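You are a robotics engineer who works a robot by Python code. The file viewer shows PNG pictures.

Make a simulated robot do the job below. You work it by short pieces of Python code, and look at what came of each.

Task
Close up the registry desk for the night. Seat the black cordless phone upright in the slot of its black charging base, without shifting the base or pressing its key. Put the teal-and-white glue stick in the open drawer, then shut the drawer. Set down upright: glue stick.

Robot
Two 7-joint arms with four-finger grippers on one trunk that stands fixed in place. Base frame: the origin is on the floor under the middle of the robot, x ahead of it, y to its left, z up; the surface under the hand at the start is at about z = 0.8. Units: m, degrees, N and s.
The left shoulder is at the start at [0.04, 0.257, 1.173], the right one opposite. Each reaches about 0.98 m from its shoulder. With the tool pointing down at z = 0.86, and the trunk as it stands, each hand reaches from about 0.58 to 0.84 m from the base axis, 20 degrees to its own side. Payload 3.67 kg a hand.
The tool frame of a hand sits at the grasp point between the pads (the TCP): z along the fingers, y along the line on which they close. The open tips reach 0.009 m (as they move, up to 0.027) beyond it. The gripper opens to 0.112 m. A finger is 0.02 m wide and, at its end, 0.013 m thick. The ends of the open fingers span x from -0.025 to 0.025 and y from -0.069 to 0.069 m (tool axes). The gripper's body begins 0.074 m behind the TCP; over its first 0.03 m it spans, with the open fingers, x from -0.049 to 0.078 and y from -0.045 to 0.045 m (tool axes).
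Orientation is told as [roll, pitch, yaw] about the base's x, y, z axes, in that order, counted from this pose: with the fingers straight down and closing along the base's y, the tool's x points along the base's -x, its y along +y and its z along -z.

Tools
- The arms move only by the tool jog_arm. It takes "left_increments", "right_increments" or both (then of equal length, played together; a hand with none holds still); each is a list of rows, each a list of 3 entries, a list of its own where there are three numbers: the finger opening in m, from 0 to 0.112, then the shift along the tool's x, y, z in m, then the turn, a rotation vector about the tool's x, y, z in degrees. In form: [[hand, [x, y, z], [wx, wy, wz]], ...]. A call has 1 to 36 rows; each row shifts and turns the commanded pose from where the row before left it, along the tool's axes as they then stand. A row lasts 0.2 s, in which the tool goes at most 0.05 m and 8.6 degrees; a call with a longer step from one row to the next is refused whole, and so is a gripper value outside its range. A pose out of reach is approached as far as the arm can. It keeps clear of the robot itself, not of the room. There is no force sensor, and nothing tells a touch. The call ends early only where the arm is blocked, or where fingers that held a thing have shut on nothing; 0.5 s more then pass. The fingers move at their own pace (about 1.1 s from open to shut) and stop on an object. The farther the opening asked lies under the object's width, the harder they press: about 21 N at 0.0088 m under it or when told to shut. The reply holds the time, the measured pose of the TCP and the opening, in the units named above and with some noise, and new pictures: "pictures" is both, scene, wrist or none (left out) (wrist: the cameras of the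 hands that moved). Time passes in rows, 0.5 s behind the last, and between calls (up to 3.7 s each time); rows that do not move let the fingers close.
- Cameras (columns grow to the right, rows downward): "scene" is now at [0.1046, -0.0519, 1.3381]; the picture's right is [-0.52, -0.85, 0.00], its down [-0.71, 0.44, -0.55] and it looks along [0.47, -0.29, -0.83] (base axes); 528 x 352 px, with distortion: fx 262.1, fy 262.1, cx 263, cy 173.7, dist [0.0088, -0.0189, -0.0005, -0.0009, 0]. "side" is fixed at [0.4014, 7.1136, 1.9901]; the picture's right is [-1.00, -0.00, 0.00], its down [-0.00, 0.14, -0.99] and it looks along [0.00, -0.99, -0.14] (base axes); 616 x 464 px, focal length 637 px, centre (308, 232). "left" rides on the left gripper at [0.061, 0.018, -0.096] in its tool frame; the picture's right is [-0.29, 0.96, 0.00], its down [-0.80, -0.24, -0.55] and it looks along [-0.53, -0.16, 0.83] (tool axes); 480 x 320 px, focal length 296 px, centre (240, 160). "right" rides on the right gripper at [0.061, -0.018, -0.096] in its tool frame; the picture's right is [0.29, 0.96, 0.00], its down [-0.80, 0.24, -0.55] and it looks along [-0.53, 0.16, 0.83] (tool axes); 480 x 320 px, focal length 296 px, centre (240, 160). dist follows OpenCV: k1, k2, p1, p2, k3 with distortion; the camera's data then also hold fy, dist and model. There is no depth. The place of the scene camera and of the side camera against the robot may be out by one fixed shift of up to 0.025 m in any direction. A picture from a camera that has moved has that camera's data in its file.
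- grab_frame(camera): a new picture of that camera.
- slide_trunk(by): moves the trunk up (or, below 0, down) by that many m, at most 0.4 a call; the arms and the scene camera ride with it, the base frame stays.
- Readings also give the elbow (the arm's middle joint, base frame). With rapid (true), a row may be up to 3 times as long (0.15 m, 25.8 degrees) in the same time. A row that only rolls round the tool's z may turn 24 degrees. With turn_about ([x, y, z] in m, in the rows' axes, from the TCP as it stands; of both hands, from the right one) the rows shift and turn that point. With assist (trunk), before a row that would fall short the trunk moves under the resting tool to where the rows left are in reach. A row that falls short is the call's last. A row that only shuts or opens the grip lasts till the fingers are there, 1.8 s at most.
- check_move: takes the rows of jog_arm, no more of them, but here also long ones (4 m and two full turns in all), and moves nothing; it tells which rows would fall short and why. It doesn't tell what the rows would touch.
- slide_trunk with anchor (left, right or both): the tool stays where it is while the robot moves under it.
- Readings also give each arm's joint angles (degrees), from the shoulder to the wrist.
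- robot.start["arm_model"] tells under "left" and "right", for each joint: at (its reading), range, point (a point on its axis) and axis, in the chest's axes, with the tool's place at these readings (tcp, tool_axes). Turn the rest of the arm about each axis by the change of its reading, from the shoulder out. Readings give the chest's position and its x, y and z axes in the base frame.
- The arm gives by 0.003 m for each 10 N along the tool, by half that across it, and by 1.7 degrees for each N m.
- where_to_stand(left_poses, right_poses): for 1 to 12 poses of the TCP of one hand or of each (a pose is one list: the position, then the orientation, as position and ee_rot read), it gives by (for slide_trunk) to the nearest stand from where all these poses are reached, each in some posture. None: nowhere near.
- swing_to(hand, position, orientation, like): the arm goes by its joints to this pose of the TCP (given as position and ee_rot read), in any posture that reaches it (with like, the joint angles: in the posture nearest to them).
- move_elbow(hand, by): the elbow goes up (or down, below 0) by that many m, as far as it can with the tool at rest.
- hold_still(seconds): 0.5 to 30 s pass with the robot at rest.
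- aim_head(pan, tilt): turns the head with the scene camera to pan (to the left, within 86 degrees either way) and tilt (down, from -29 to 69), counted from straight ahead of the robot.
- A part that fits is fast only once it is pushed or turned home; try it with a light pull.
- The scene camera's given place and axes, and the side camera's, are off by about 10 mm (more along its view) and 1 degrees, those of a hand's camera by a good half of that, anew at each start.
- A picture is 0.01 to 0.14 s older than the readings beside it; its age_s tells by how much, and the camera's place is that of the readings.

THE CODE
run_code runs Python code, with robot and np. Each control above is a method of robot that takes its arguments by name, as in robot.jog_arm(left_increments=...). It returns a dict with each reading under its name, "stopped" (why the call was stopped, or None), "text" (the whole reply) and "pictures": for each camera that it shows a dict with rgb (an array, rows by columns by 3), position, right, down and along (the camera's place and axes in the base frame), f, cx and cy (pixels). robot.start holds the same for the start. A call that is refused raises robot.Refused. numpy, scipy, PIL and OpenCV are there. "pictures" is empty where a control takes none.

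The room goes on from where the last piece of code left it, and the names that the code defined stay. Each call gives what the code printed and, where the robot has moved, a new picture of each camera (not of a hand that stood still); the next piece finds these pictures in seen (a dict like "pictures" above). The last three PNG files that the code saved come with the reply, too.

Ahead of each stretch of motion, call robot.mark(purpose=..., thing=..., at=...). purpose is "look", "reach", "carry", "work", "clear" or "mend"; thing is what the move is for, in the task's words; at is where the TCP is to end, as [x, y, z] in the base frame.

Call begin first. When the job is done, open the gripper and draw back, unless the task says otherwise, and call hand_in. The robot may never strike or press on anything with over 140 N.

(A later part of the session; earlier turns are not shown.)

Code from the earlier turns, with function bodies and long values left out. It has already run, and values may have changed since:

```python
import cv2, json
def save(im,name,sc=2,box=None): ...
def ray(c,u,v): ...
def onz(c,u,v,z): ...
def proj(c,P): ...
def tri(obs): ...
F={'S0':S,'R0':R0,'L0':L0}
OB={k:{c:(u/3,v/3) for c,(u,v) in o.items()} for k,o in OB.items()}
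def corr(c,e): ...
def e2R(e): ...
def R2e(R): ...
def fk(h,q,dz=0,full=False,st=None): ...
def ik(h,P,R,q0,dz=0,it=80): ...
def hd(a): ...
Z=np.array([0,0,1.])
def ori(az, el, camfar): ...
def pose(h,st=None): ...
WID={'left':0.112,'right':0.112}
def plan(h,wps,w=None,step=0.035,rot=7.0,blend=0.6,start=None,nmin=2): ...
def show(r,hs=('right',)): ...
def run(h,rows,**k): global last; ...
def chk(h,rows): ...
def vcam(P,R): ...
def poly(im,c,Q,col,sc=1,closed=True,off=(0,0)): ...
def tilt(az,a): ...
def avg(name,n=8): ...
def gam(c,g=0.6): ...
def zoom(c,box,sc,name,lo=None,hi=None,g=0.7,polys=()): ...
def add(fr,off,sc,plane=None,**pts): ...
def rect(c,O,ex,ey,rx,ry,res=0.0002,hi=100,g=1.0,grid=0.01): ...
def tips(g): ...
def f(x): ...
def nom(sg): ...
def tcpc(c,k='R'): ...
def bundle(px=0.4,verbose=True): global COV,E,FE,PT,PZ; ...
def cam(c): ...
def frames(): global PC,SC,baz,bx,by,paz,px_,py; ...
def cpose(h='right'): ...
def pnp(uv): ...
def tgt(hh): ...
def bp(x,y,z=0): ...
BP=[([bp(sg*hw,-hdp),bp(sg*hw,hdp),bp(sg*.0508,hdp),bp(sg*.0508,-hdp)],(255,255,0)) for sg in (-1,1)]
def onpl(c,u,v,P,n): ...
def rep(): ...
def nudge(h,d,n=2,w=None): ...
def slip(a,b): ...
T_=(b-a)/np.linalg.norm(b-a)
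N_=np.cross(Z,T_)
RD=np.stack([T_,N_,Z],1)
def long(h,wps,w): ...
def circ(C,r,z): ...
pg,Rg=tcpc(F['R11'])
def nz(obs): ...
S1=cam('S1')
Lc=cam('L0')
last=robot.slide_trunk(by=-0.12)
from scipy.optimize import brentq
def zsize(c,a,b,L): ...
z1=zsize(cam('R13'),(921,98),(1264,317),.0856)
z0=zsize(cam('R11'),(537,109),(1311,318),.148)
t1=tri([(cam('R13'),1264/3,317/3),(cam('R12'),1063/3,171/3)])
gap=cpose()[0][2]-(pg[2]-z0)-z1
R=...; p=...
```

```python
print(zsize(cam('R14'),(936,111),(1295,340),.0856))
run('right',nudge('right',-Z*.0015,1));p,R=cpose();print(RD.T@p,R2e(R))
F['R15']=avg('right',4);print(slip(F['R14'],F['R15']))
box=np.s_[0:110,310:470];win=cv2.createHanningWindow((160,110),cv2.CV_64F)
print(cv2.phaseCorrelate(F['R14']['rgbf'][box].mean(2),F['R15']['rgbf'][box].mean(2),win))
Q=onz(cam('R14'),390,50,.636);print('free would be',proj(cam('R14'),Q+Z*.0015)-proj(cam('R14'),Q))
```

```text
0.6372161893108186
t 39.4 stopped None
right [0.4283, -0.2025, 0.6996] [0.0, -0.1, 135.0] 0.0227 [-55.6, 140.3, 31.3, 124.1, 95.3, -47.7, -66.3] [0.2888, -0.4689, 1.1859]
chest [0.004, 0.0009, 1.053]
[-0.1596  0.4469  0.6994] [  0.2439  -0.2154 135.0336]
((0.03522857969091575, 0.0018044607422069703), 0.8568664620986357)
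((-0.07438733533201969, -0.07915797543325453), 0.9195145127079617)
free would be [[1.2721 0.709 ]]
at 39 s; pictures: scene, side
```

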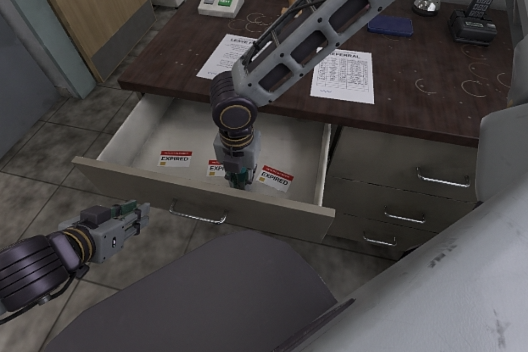

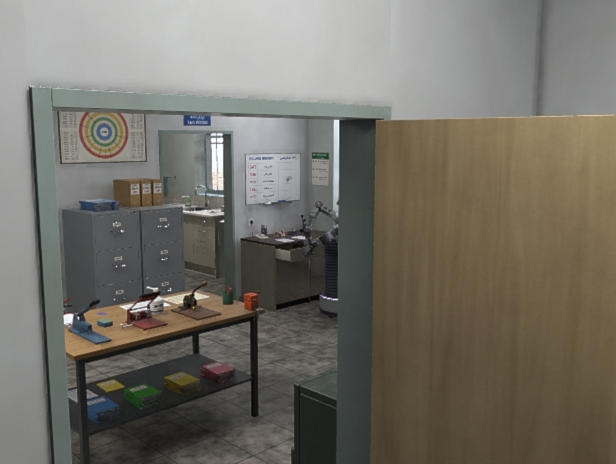

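```python
p,R=cpose();STK=p.copy()
PK=RD@[-.15,.50,.885]
rows=[[.013,[0,0,-.0012],[0,0,0]],[.062,[0,0,0],[0,0,0]]]+plan('right',[(p+Z*.11,R,.025),(PK,R)],w=.062,start=(p,R))
txt=robot.check_move(right_increments=rows)['text'];print(txt)
if 'every row is in reach' in txt:
    robot.mark(purpose='clear',thing='glue stick',at=PK.tolist())
    run('right',rows)
    F['R16']=avg('right',4);F['S16']=avg('scene',4);F['L16']=avg('left',4)
    zoom(cam('R16'),(0,0,480,320),3,'a.png',polys=[(circ(STK,.0125,z),(255,0,0)) for z in (.635,.73)])
    zoom(cam('S16'),(290,110,510,280),7,'b.png')
    zoom(cam('L16'),(0,0,480,320),3,'c.png',hi=160)
```

```text
every row is in reach
t 42.6 stopped None
right [0.4577, -0.2465, 0.8856] [0.0, 0.0, 134.9] 0.0623 [-34.6, 127.2, 36.7, 123.0, 113.6, -71.0, -83.8] [0.1895, -0.5255, 1.2242]
chest [0.0039, 0.0006, 1.053]
at 43 s; pictures: scene, right, side, a.png, b.png, c.png
```

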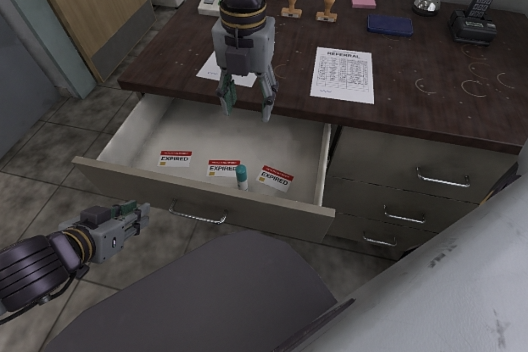

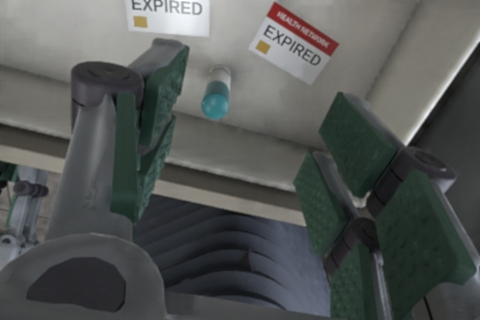

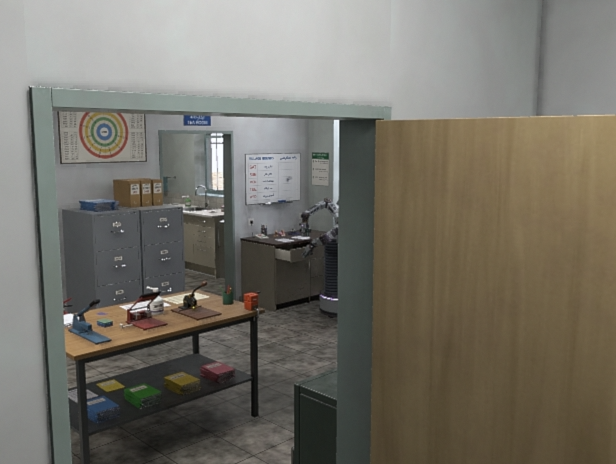

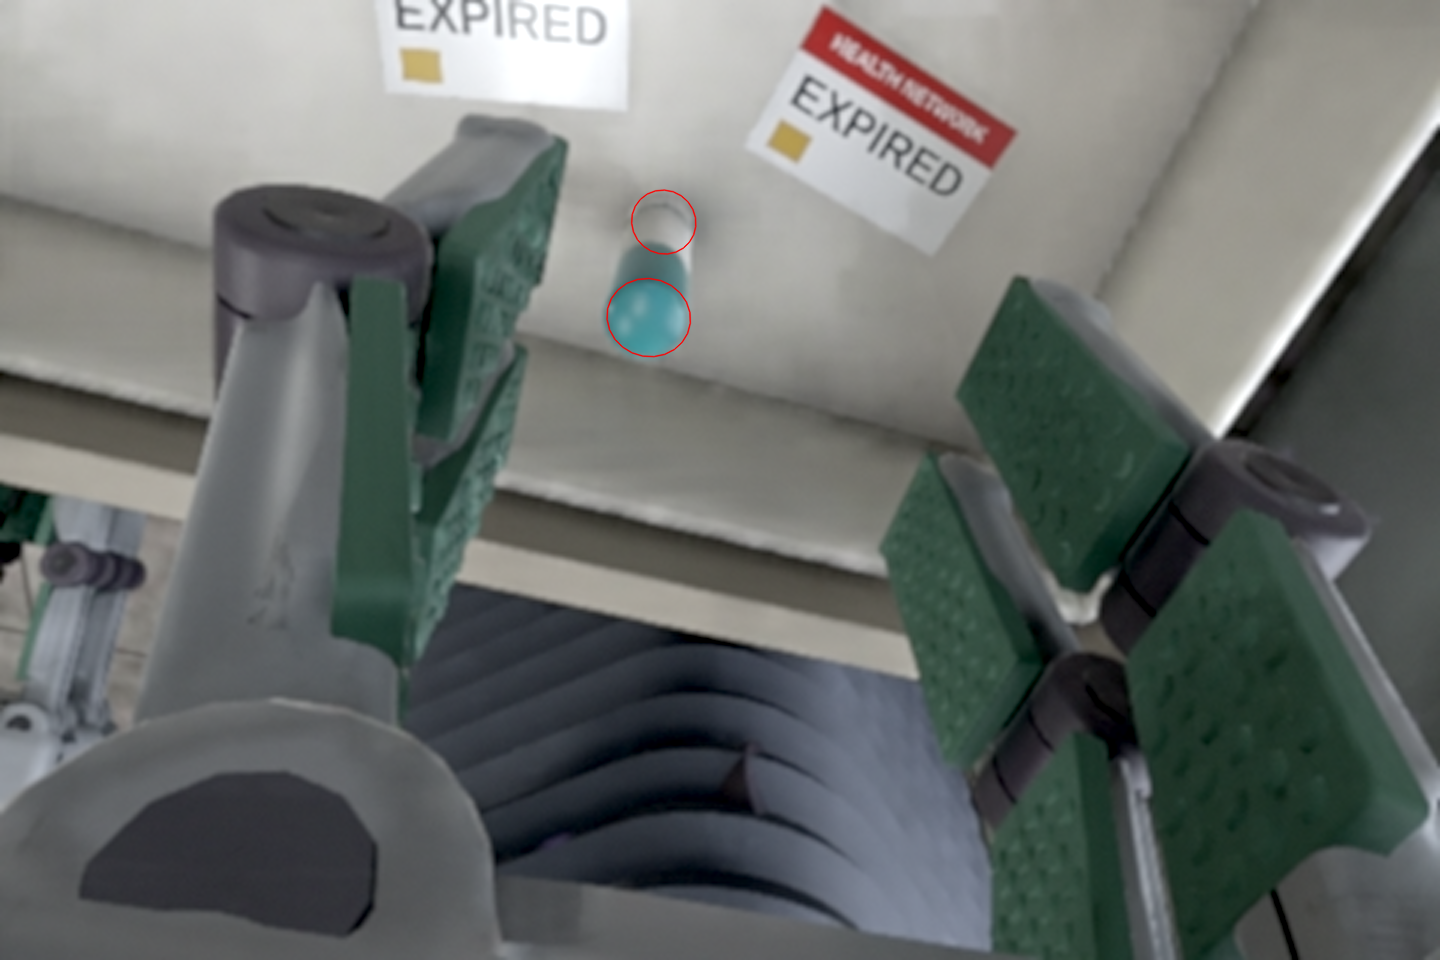

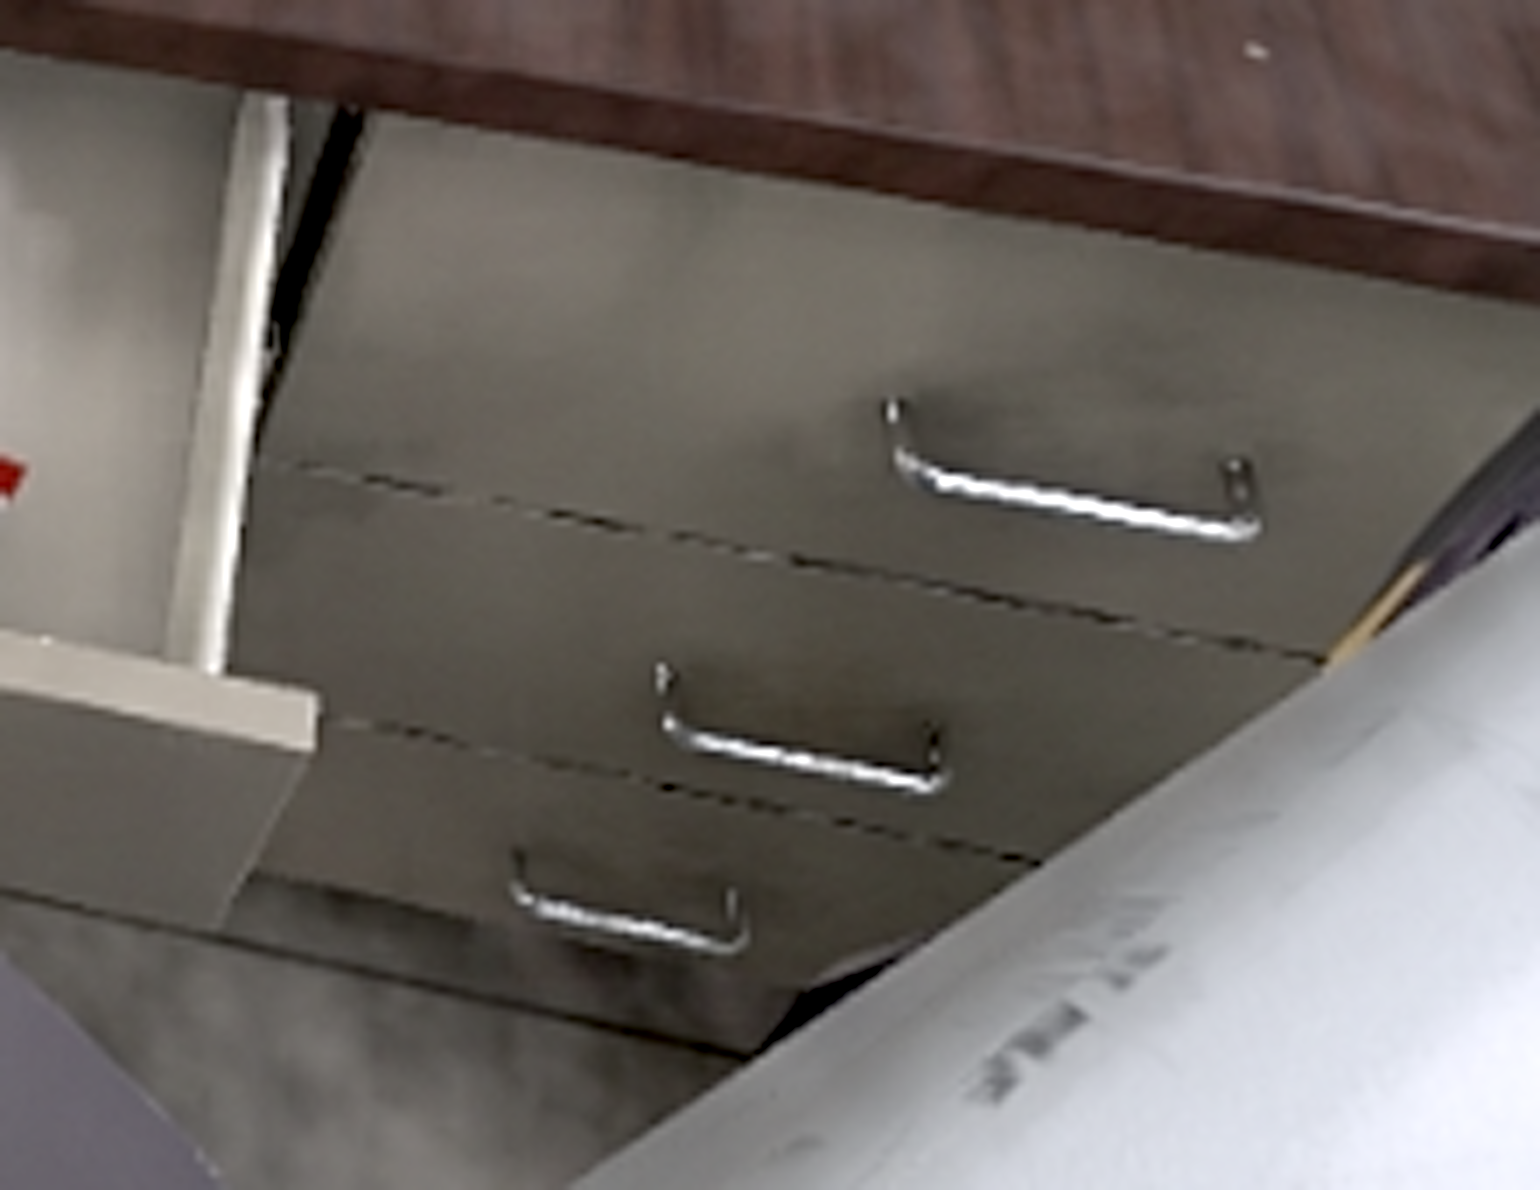

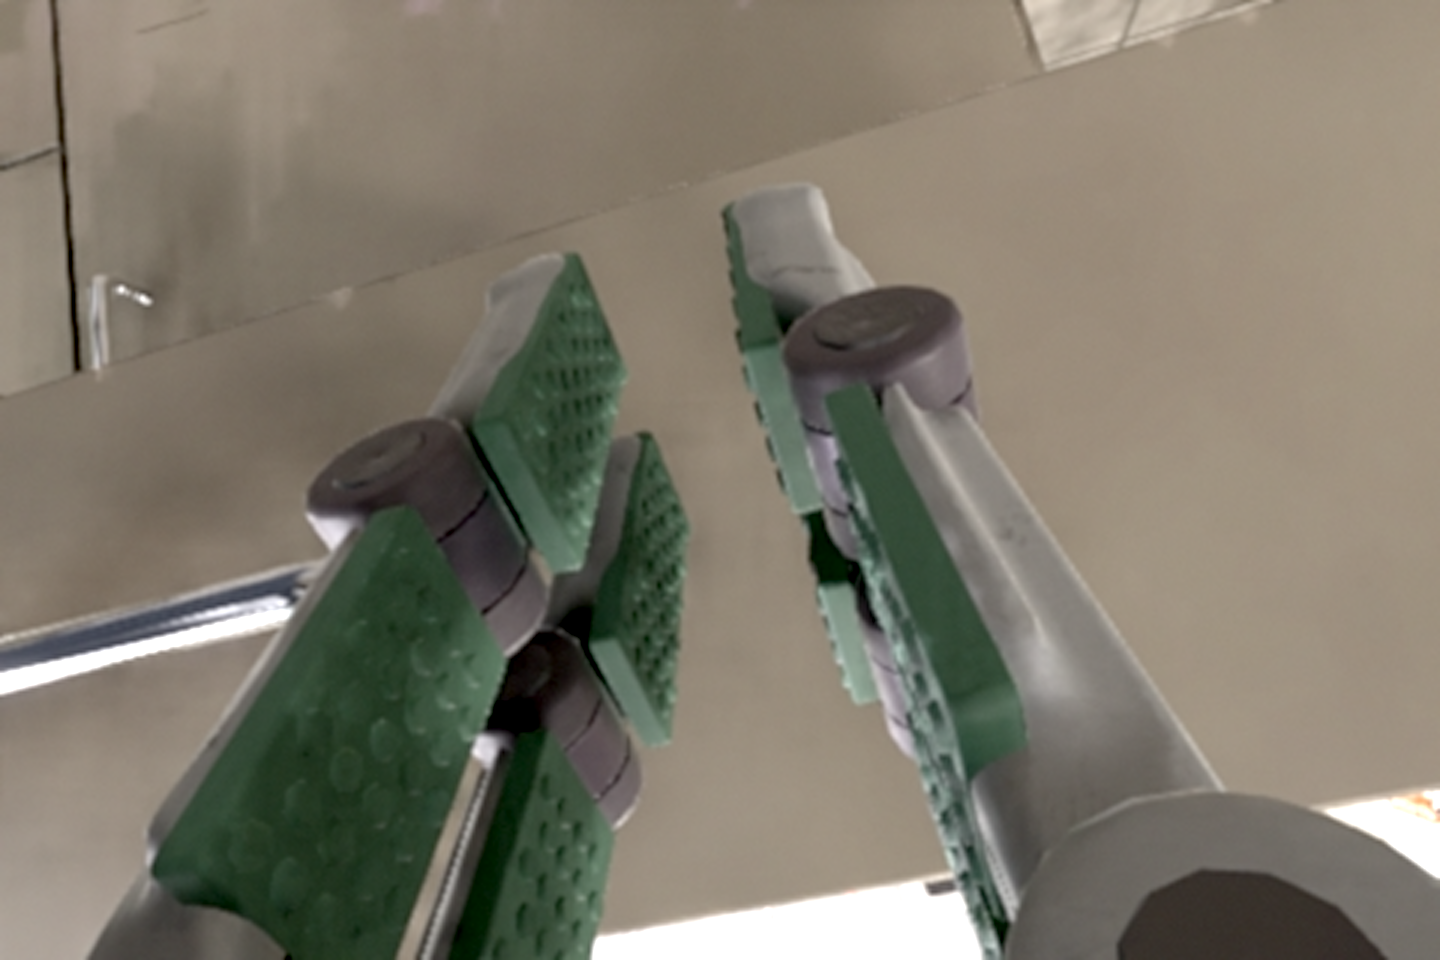

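```python
print('seam',RD.T@onpl(cam('L16'),66/3,200/3,T_*.052,T_))
for a,b in (((760,355),(895,402)),((1055,410),(1237,460))): print(RD.T@tri([(cam('S10'),290+a[0]/7,140+a[1]/7),(cam('S16'),290+b[0]/7,110+b[1]/7)])[0])
print('seam2',nz([(cam('L16'),30/3,157/3),(cam('S16'),290+667/7,110+787/7),(cam('S10'),290+355/7,140+610/7)]))
def push(steps):
    p,R=cpose('left');return [[WID['left'],(R.T@N_*d/1000).tolist(),[0,0,0]] for d in steps]
def tip():
    p,R=cpose('left');q=RD.T@(p+R@[-.025,0,.027]);print('tip',q,R2e(R));return q
q=tip()
st=[4,6,5,4,4,4,5,6,8,10,11,12,12,12,12,12,12,12,11,9,7,5,3];print(sum(st))
robot.mark(purpose='work',thing='drawer',at=(cpose('left')[0]+N_*(.605-q[1])).tolist())
run('left',push(st));tip()
F['R17']=avg('right',4);F['S17']=avg('scene',4);F['L17']=avg('left',4)
zoom(cam('R17'),(0,0,480,320),2,'a.png')
zoom(cam('S17'),(90,70,400,250),5,'b.png')
zoom(cam('L17'),(0,0,480,320),3,'c.png',hi=160)
```

```text
seam [0.052  0.6148 0.3542]
[0.2717 0.6091 0.6509]
[0.3863 0.6036 0.6594]
seam2 [0.6065 0.3233]
tip [-0.3584  0.3365  0.6959] [ -0.0838 -45.2935 -44.6567]
186
t 47.4 stopped None
left [0.5936, -0.0893, 0.6966] [-0.1, -44.8, -44.8] 0.0199 [70.7, 27.6, -95.4, 99.4, -140.9, 42.4, -134.0] [0.3475, 0.3924, 0.9419]
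chest [0.0054, -0.0006, 1.0522]
tip [-0.3575  0.5213  0.6945] [ -0.0965 -44.9244 -44.8162]
at 47 s; pictures: scene, left, side, a.png, b.png, c.png
```

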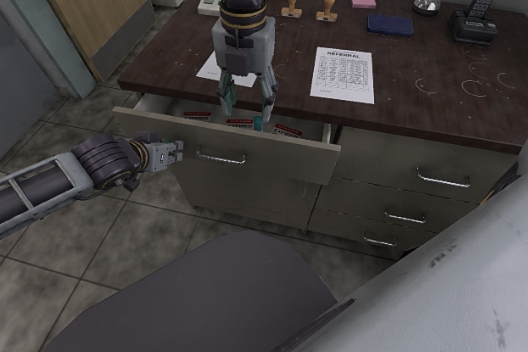

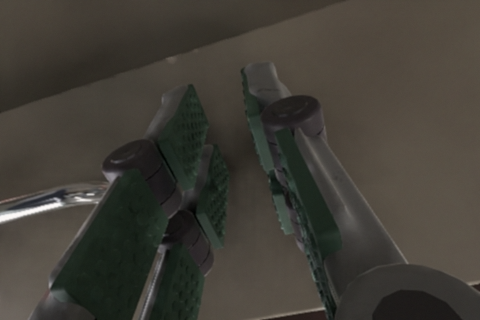

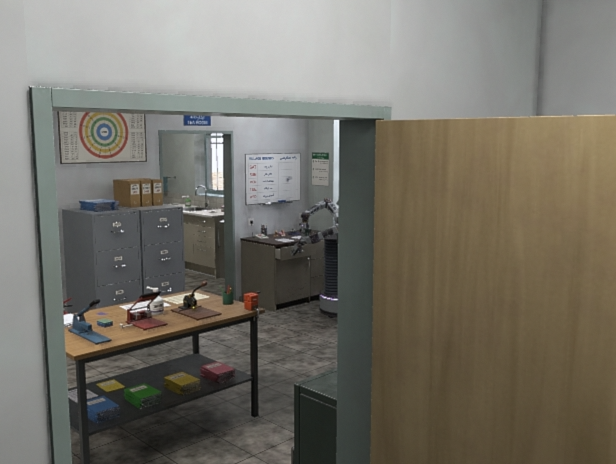

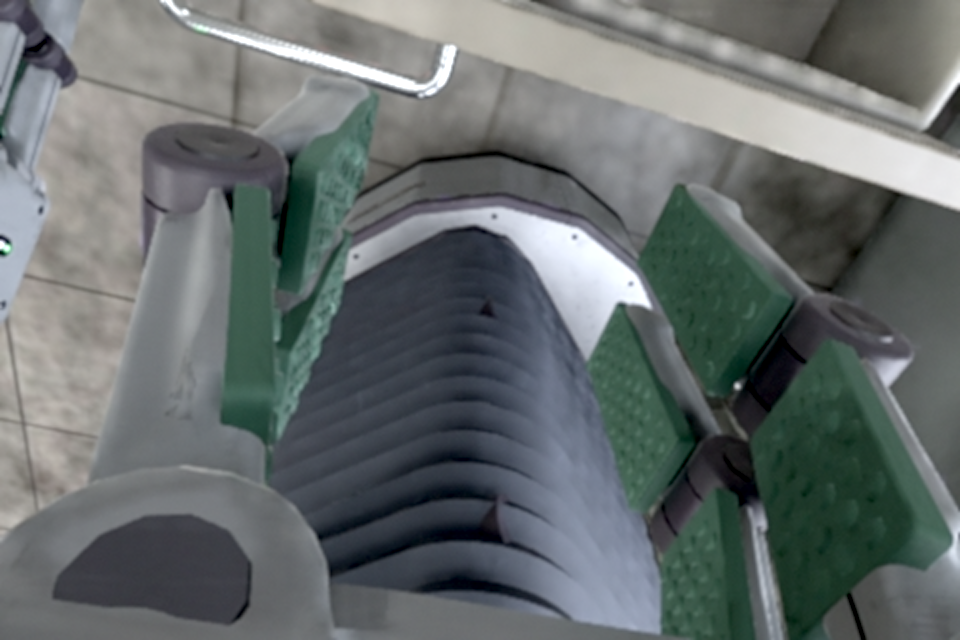

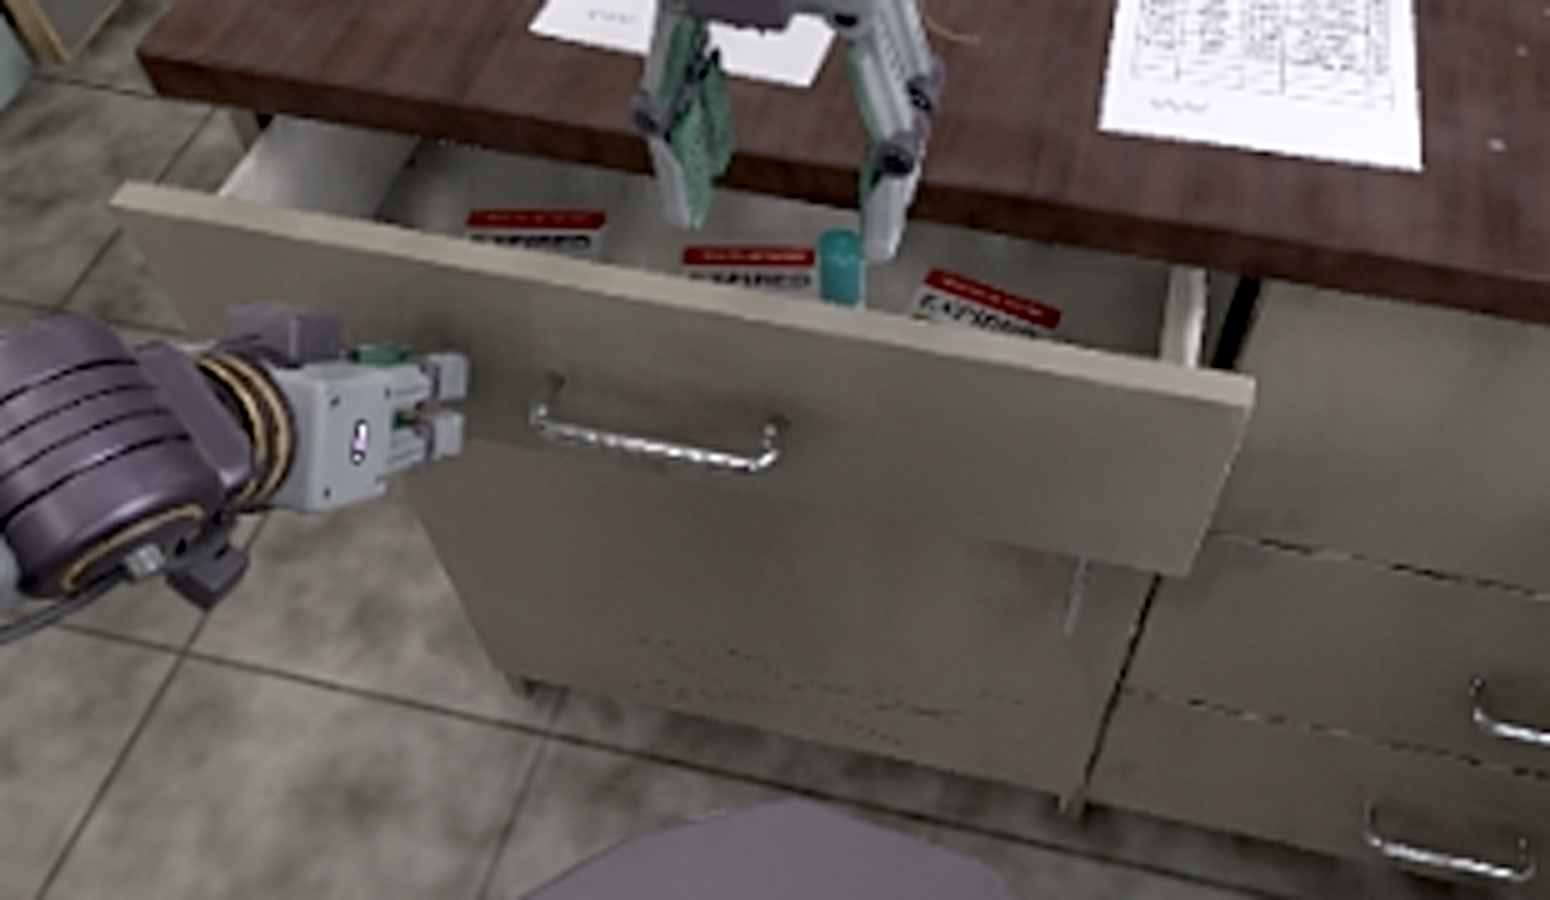

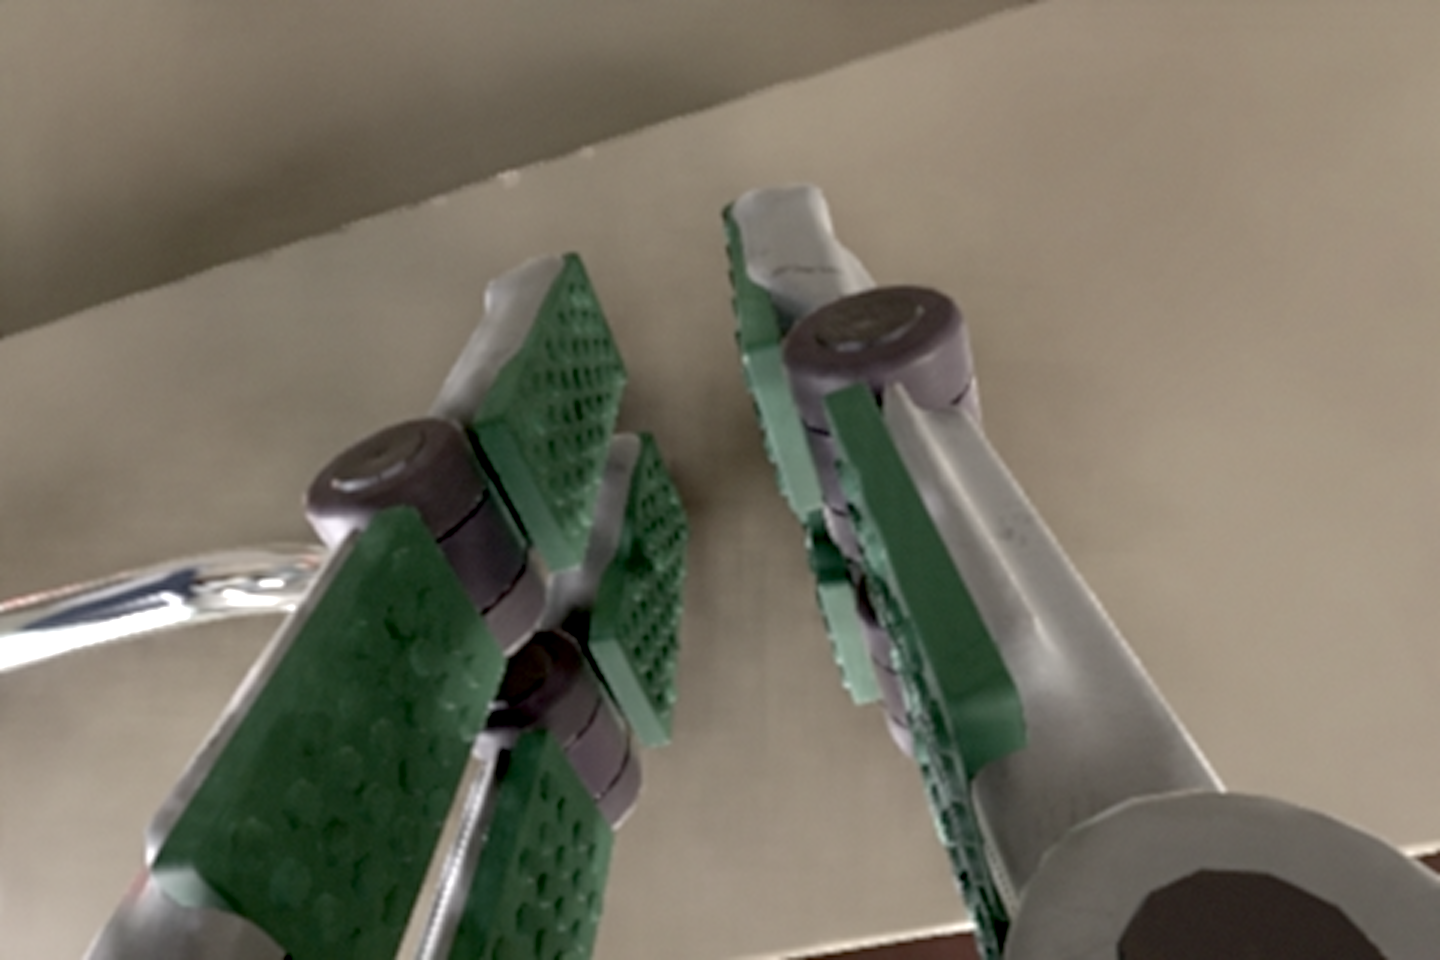

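```python
st=[2,4,6,8,9,9,9,8,7,6,5,4,3,3,2,2];print(sum(st))
run('left',push(st));tip()
F['S18']=avg('scene',6);F['L18']=avg('left',4)
zoom(cam('S18'),(90,70,400,250),5,'b.png')
zoom(cam('L18'),(0,0,480,320),3,'c.png',hi=160)
```

```text
87
t 50.9 stopped None
left [0.6554, -0.15, 0.696] [-0.1, -44.9, -44.9] 0.0199 [72.6, 14.5, -95.2, 80.9, -132.7, 38.8, -140.9] [0.3697, 0.3106, 0.9501]
chest [0.0056, -0.0009, 1.0522]
tip [-0.3583  0.6075  0.6953] [ -0.1489 -45.078  -44.8325]
at 51 s; pictures: scene, left, side, b.png, c.png
```

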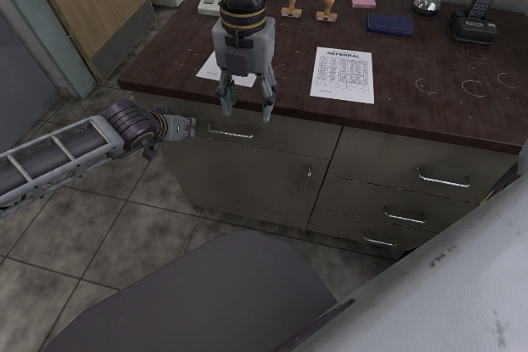

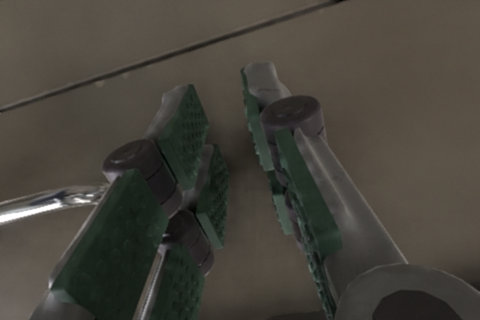

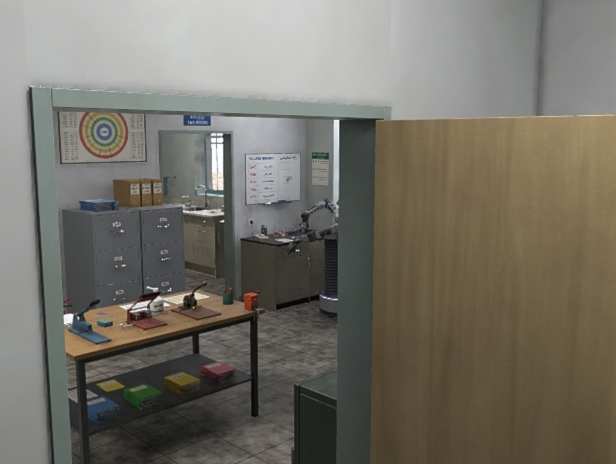

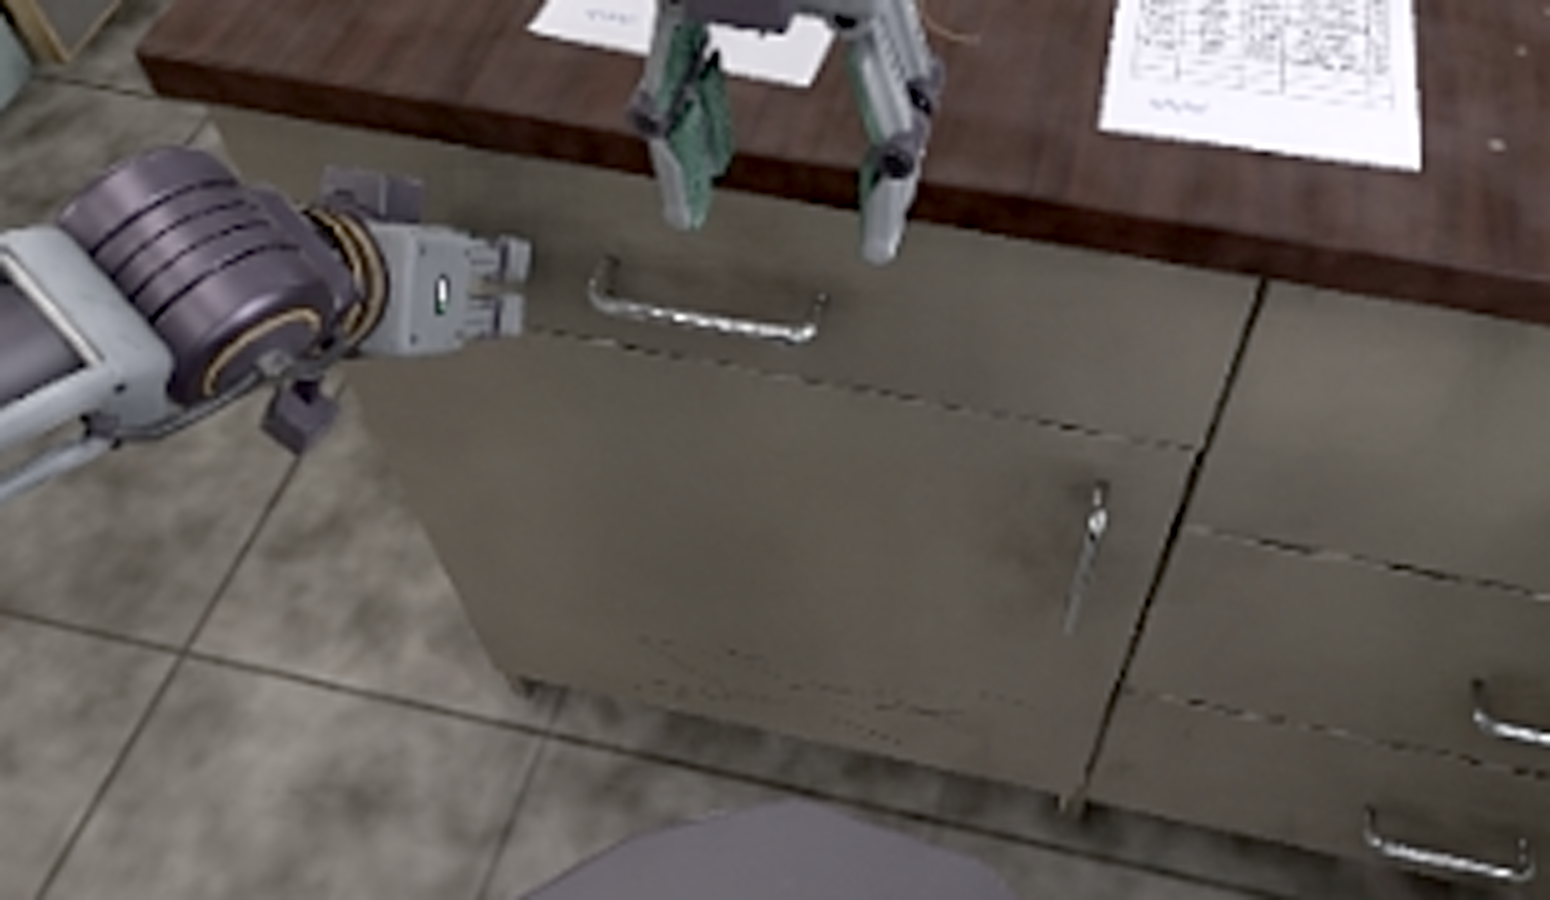

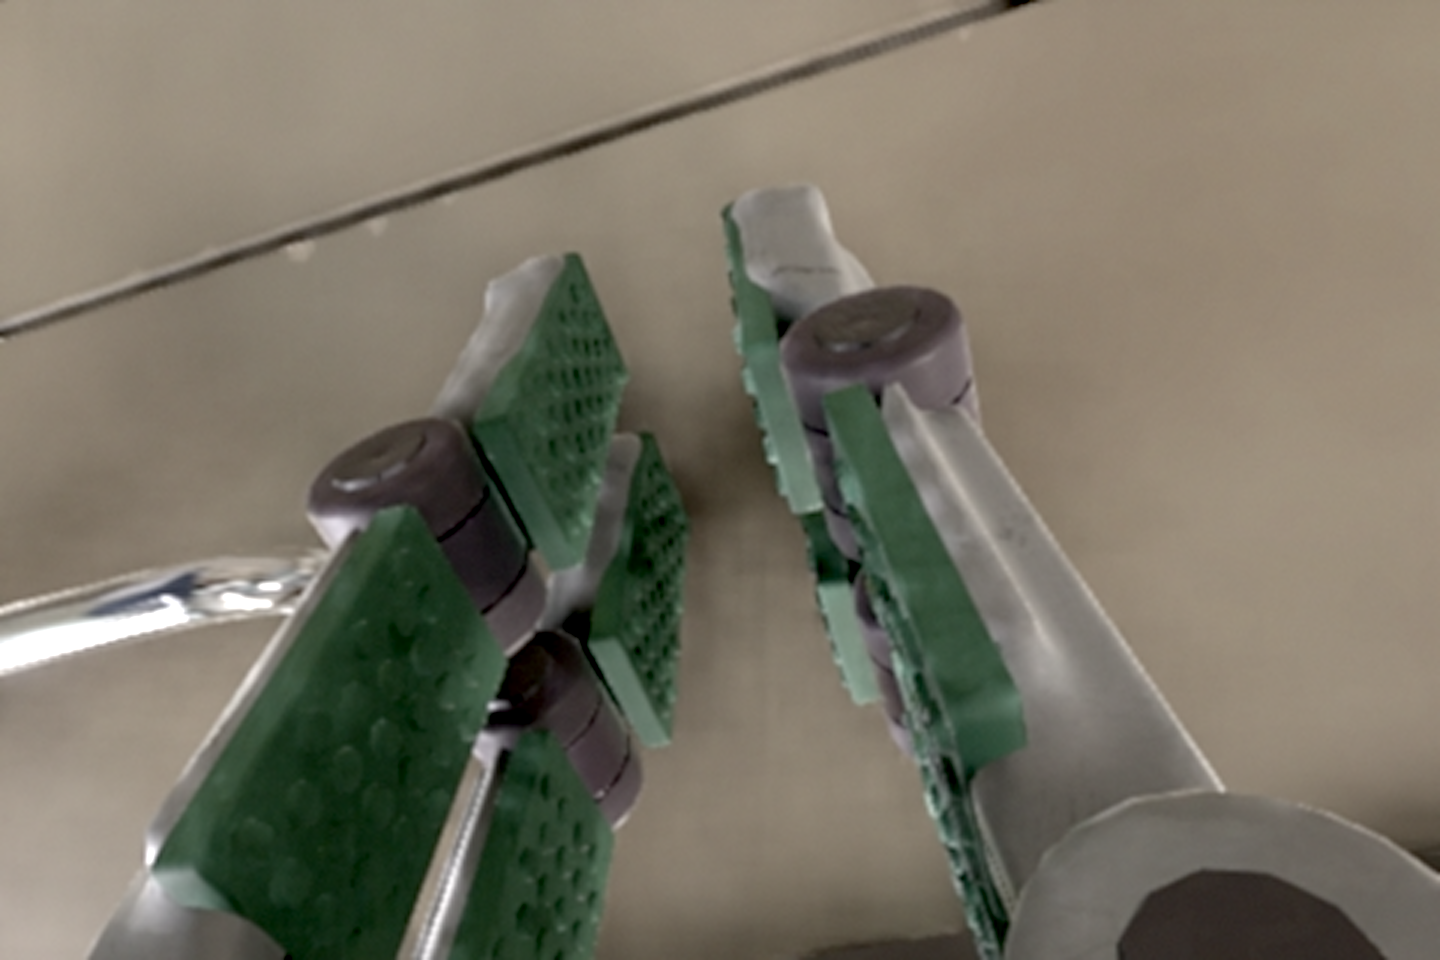

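```python
run('left',push([1.5,1.5]));tip()
F['L19']=avg('left',4)
save(np.vstack([F[k]['rgb'][0:120,0:360] for k in ('L18','L19')]),'c.png',4)
```

```text
t 51.7 stopped None
left [0.6567, -0.1509, 0.6964] [0.0, -45.0, -44.9] 0.0199 [72.7, 14.2, -95.2, 80.3, -132.4, 38.7, -141.1] [0.3702, 0.3111, 0.9454]
chest [0.0056, -0.0009, 1.0522]
tip [-0.3592  0.6099  0.6955] [ -0.2174 -45.037  -44.7437]
at 52 s; pictures: scene, side, c.png
```

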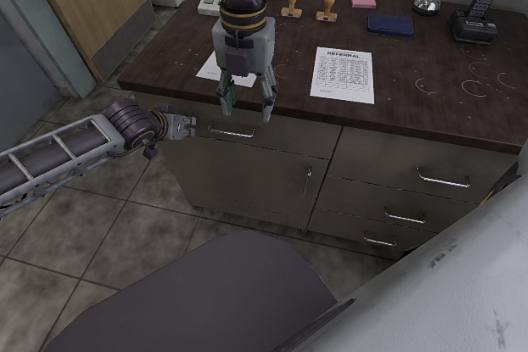

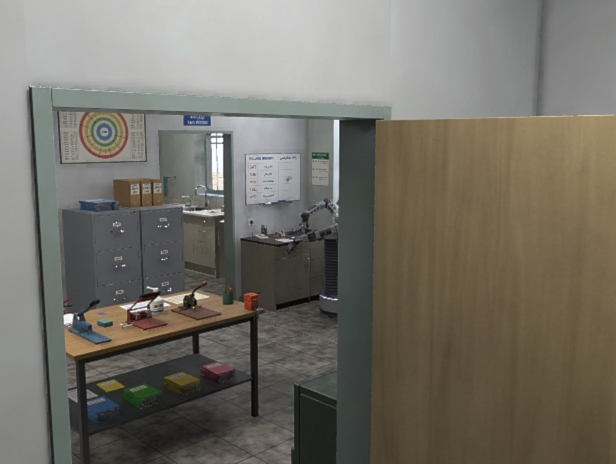

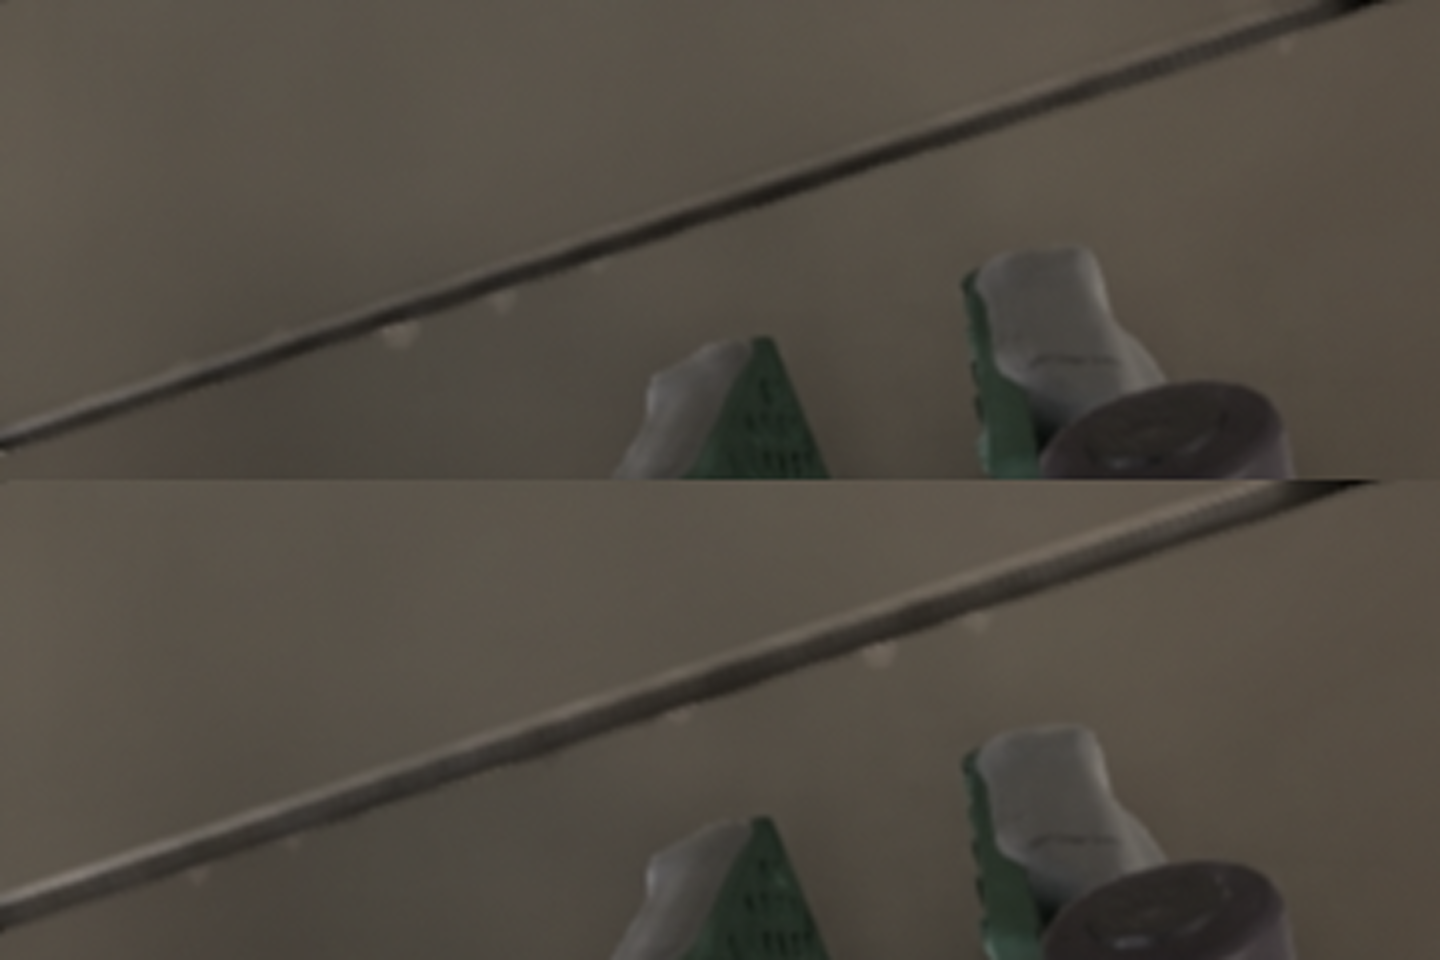

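```python
run('left',push([1.5,1.5]));tip()
F['L20']=avg('left',4)
save(np.vstack([F[k]['rgb'][0:120,0:360] for k in ('L19','L20')]),'c.png',4)
```

```text
t 52.3 stopped None
left [0.6568, -0.1509, 0.6965] [-0.1, -44.7, -44.9] 0.0199 [72.7, 13.9, -95.3, 80.0, -132.0, 38.7, -141.4] [0.3713, 0.3109, 0.9489]
chest [0.0039, -0.0, 1.0533]
tip [-0.3575  0.6101  0.6945] [  0.0068 -44.9181 -44.9516]
at 52 s; pictures: scene, side, c.png
```

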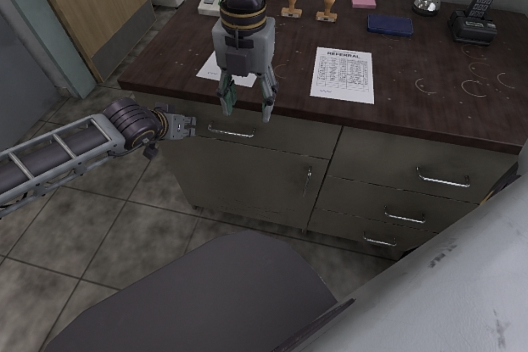

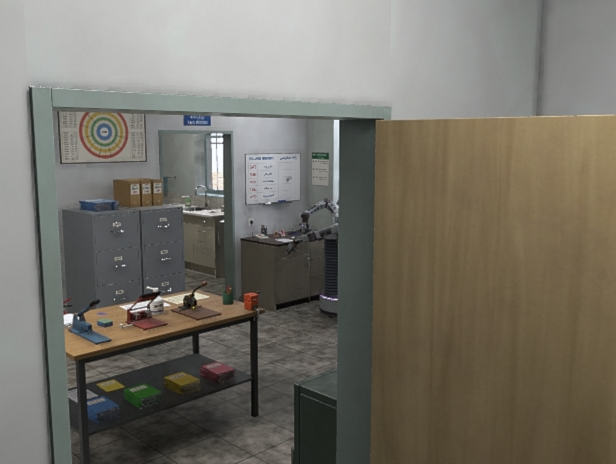

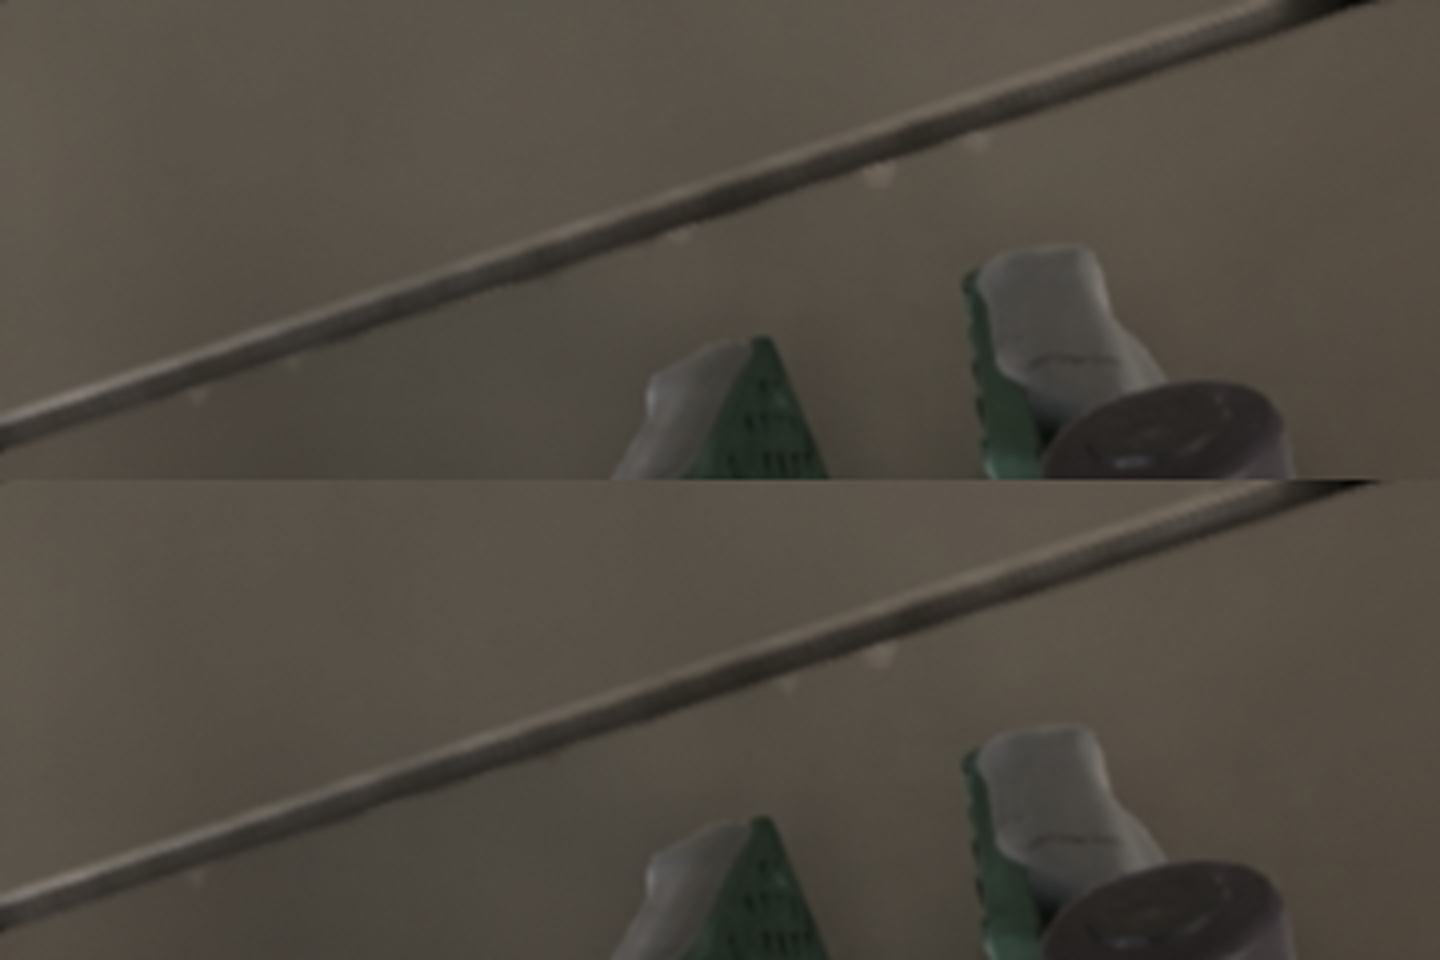

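```python
p,R=cpose('left');PE=p-N_*.15+Z*.07
rl=plan('left',[(p-N_*.035+Z*.004,R,.02),(PE,R)],w=.112,start=(p,R),step=.028)
for r_ in rl[:3]: r_[0]=.02
rr=[[.112,[0,0,0],[0,0,0]] for _ in rl]
robot.mark(purpose='clear',thing='drawer',at=PE.tolist())
last=robot.jog_arm(left_increments=rl,right_increments=rr);show(last,('left','right'))
F['S21']=avg('scene',8);F['L21']=avg('left',3)
save(np.vstack([rect(cam(c),Z*.8,T_,N_,(-.55,.65),(.55,1.3),res=.001,hi=200,g=.7,grid=0) for c in ('S0','S21')]),'a.png',1)
zoom(cam('S21'),(420,0,528,70),10,'b.png',hi=130,polys=BP)
zoom(avg('side',6),(230,180,350,320),8,'c.png')
```

```text
t 54.2 stopped None
left [0.5515, -0.0487, 0.7681] [0.1, -45.4, -45.0] 0.1119 [75.7, 37.7, -93.7, 115.0, -137.6, 48.1, -132.6] [0.3276, 0.4432, 0.9759]
right [0.4579, -0.2478, 0.8841] [0.1, -0.1, 134.9] 0.1114 [-34.6, 127.0, 36.6, 123.0, 113.6, -71.0, -83.8] [0.1906, -0.5261, 1.2264]
chest [0.0044, -0.0, 1.0533]
at 54 s; pictures: scene, right, left, side, a.png, b.png, c.png
```

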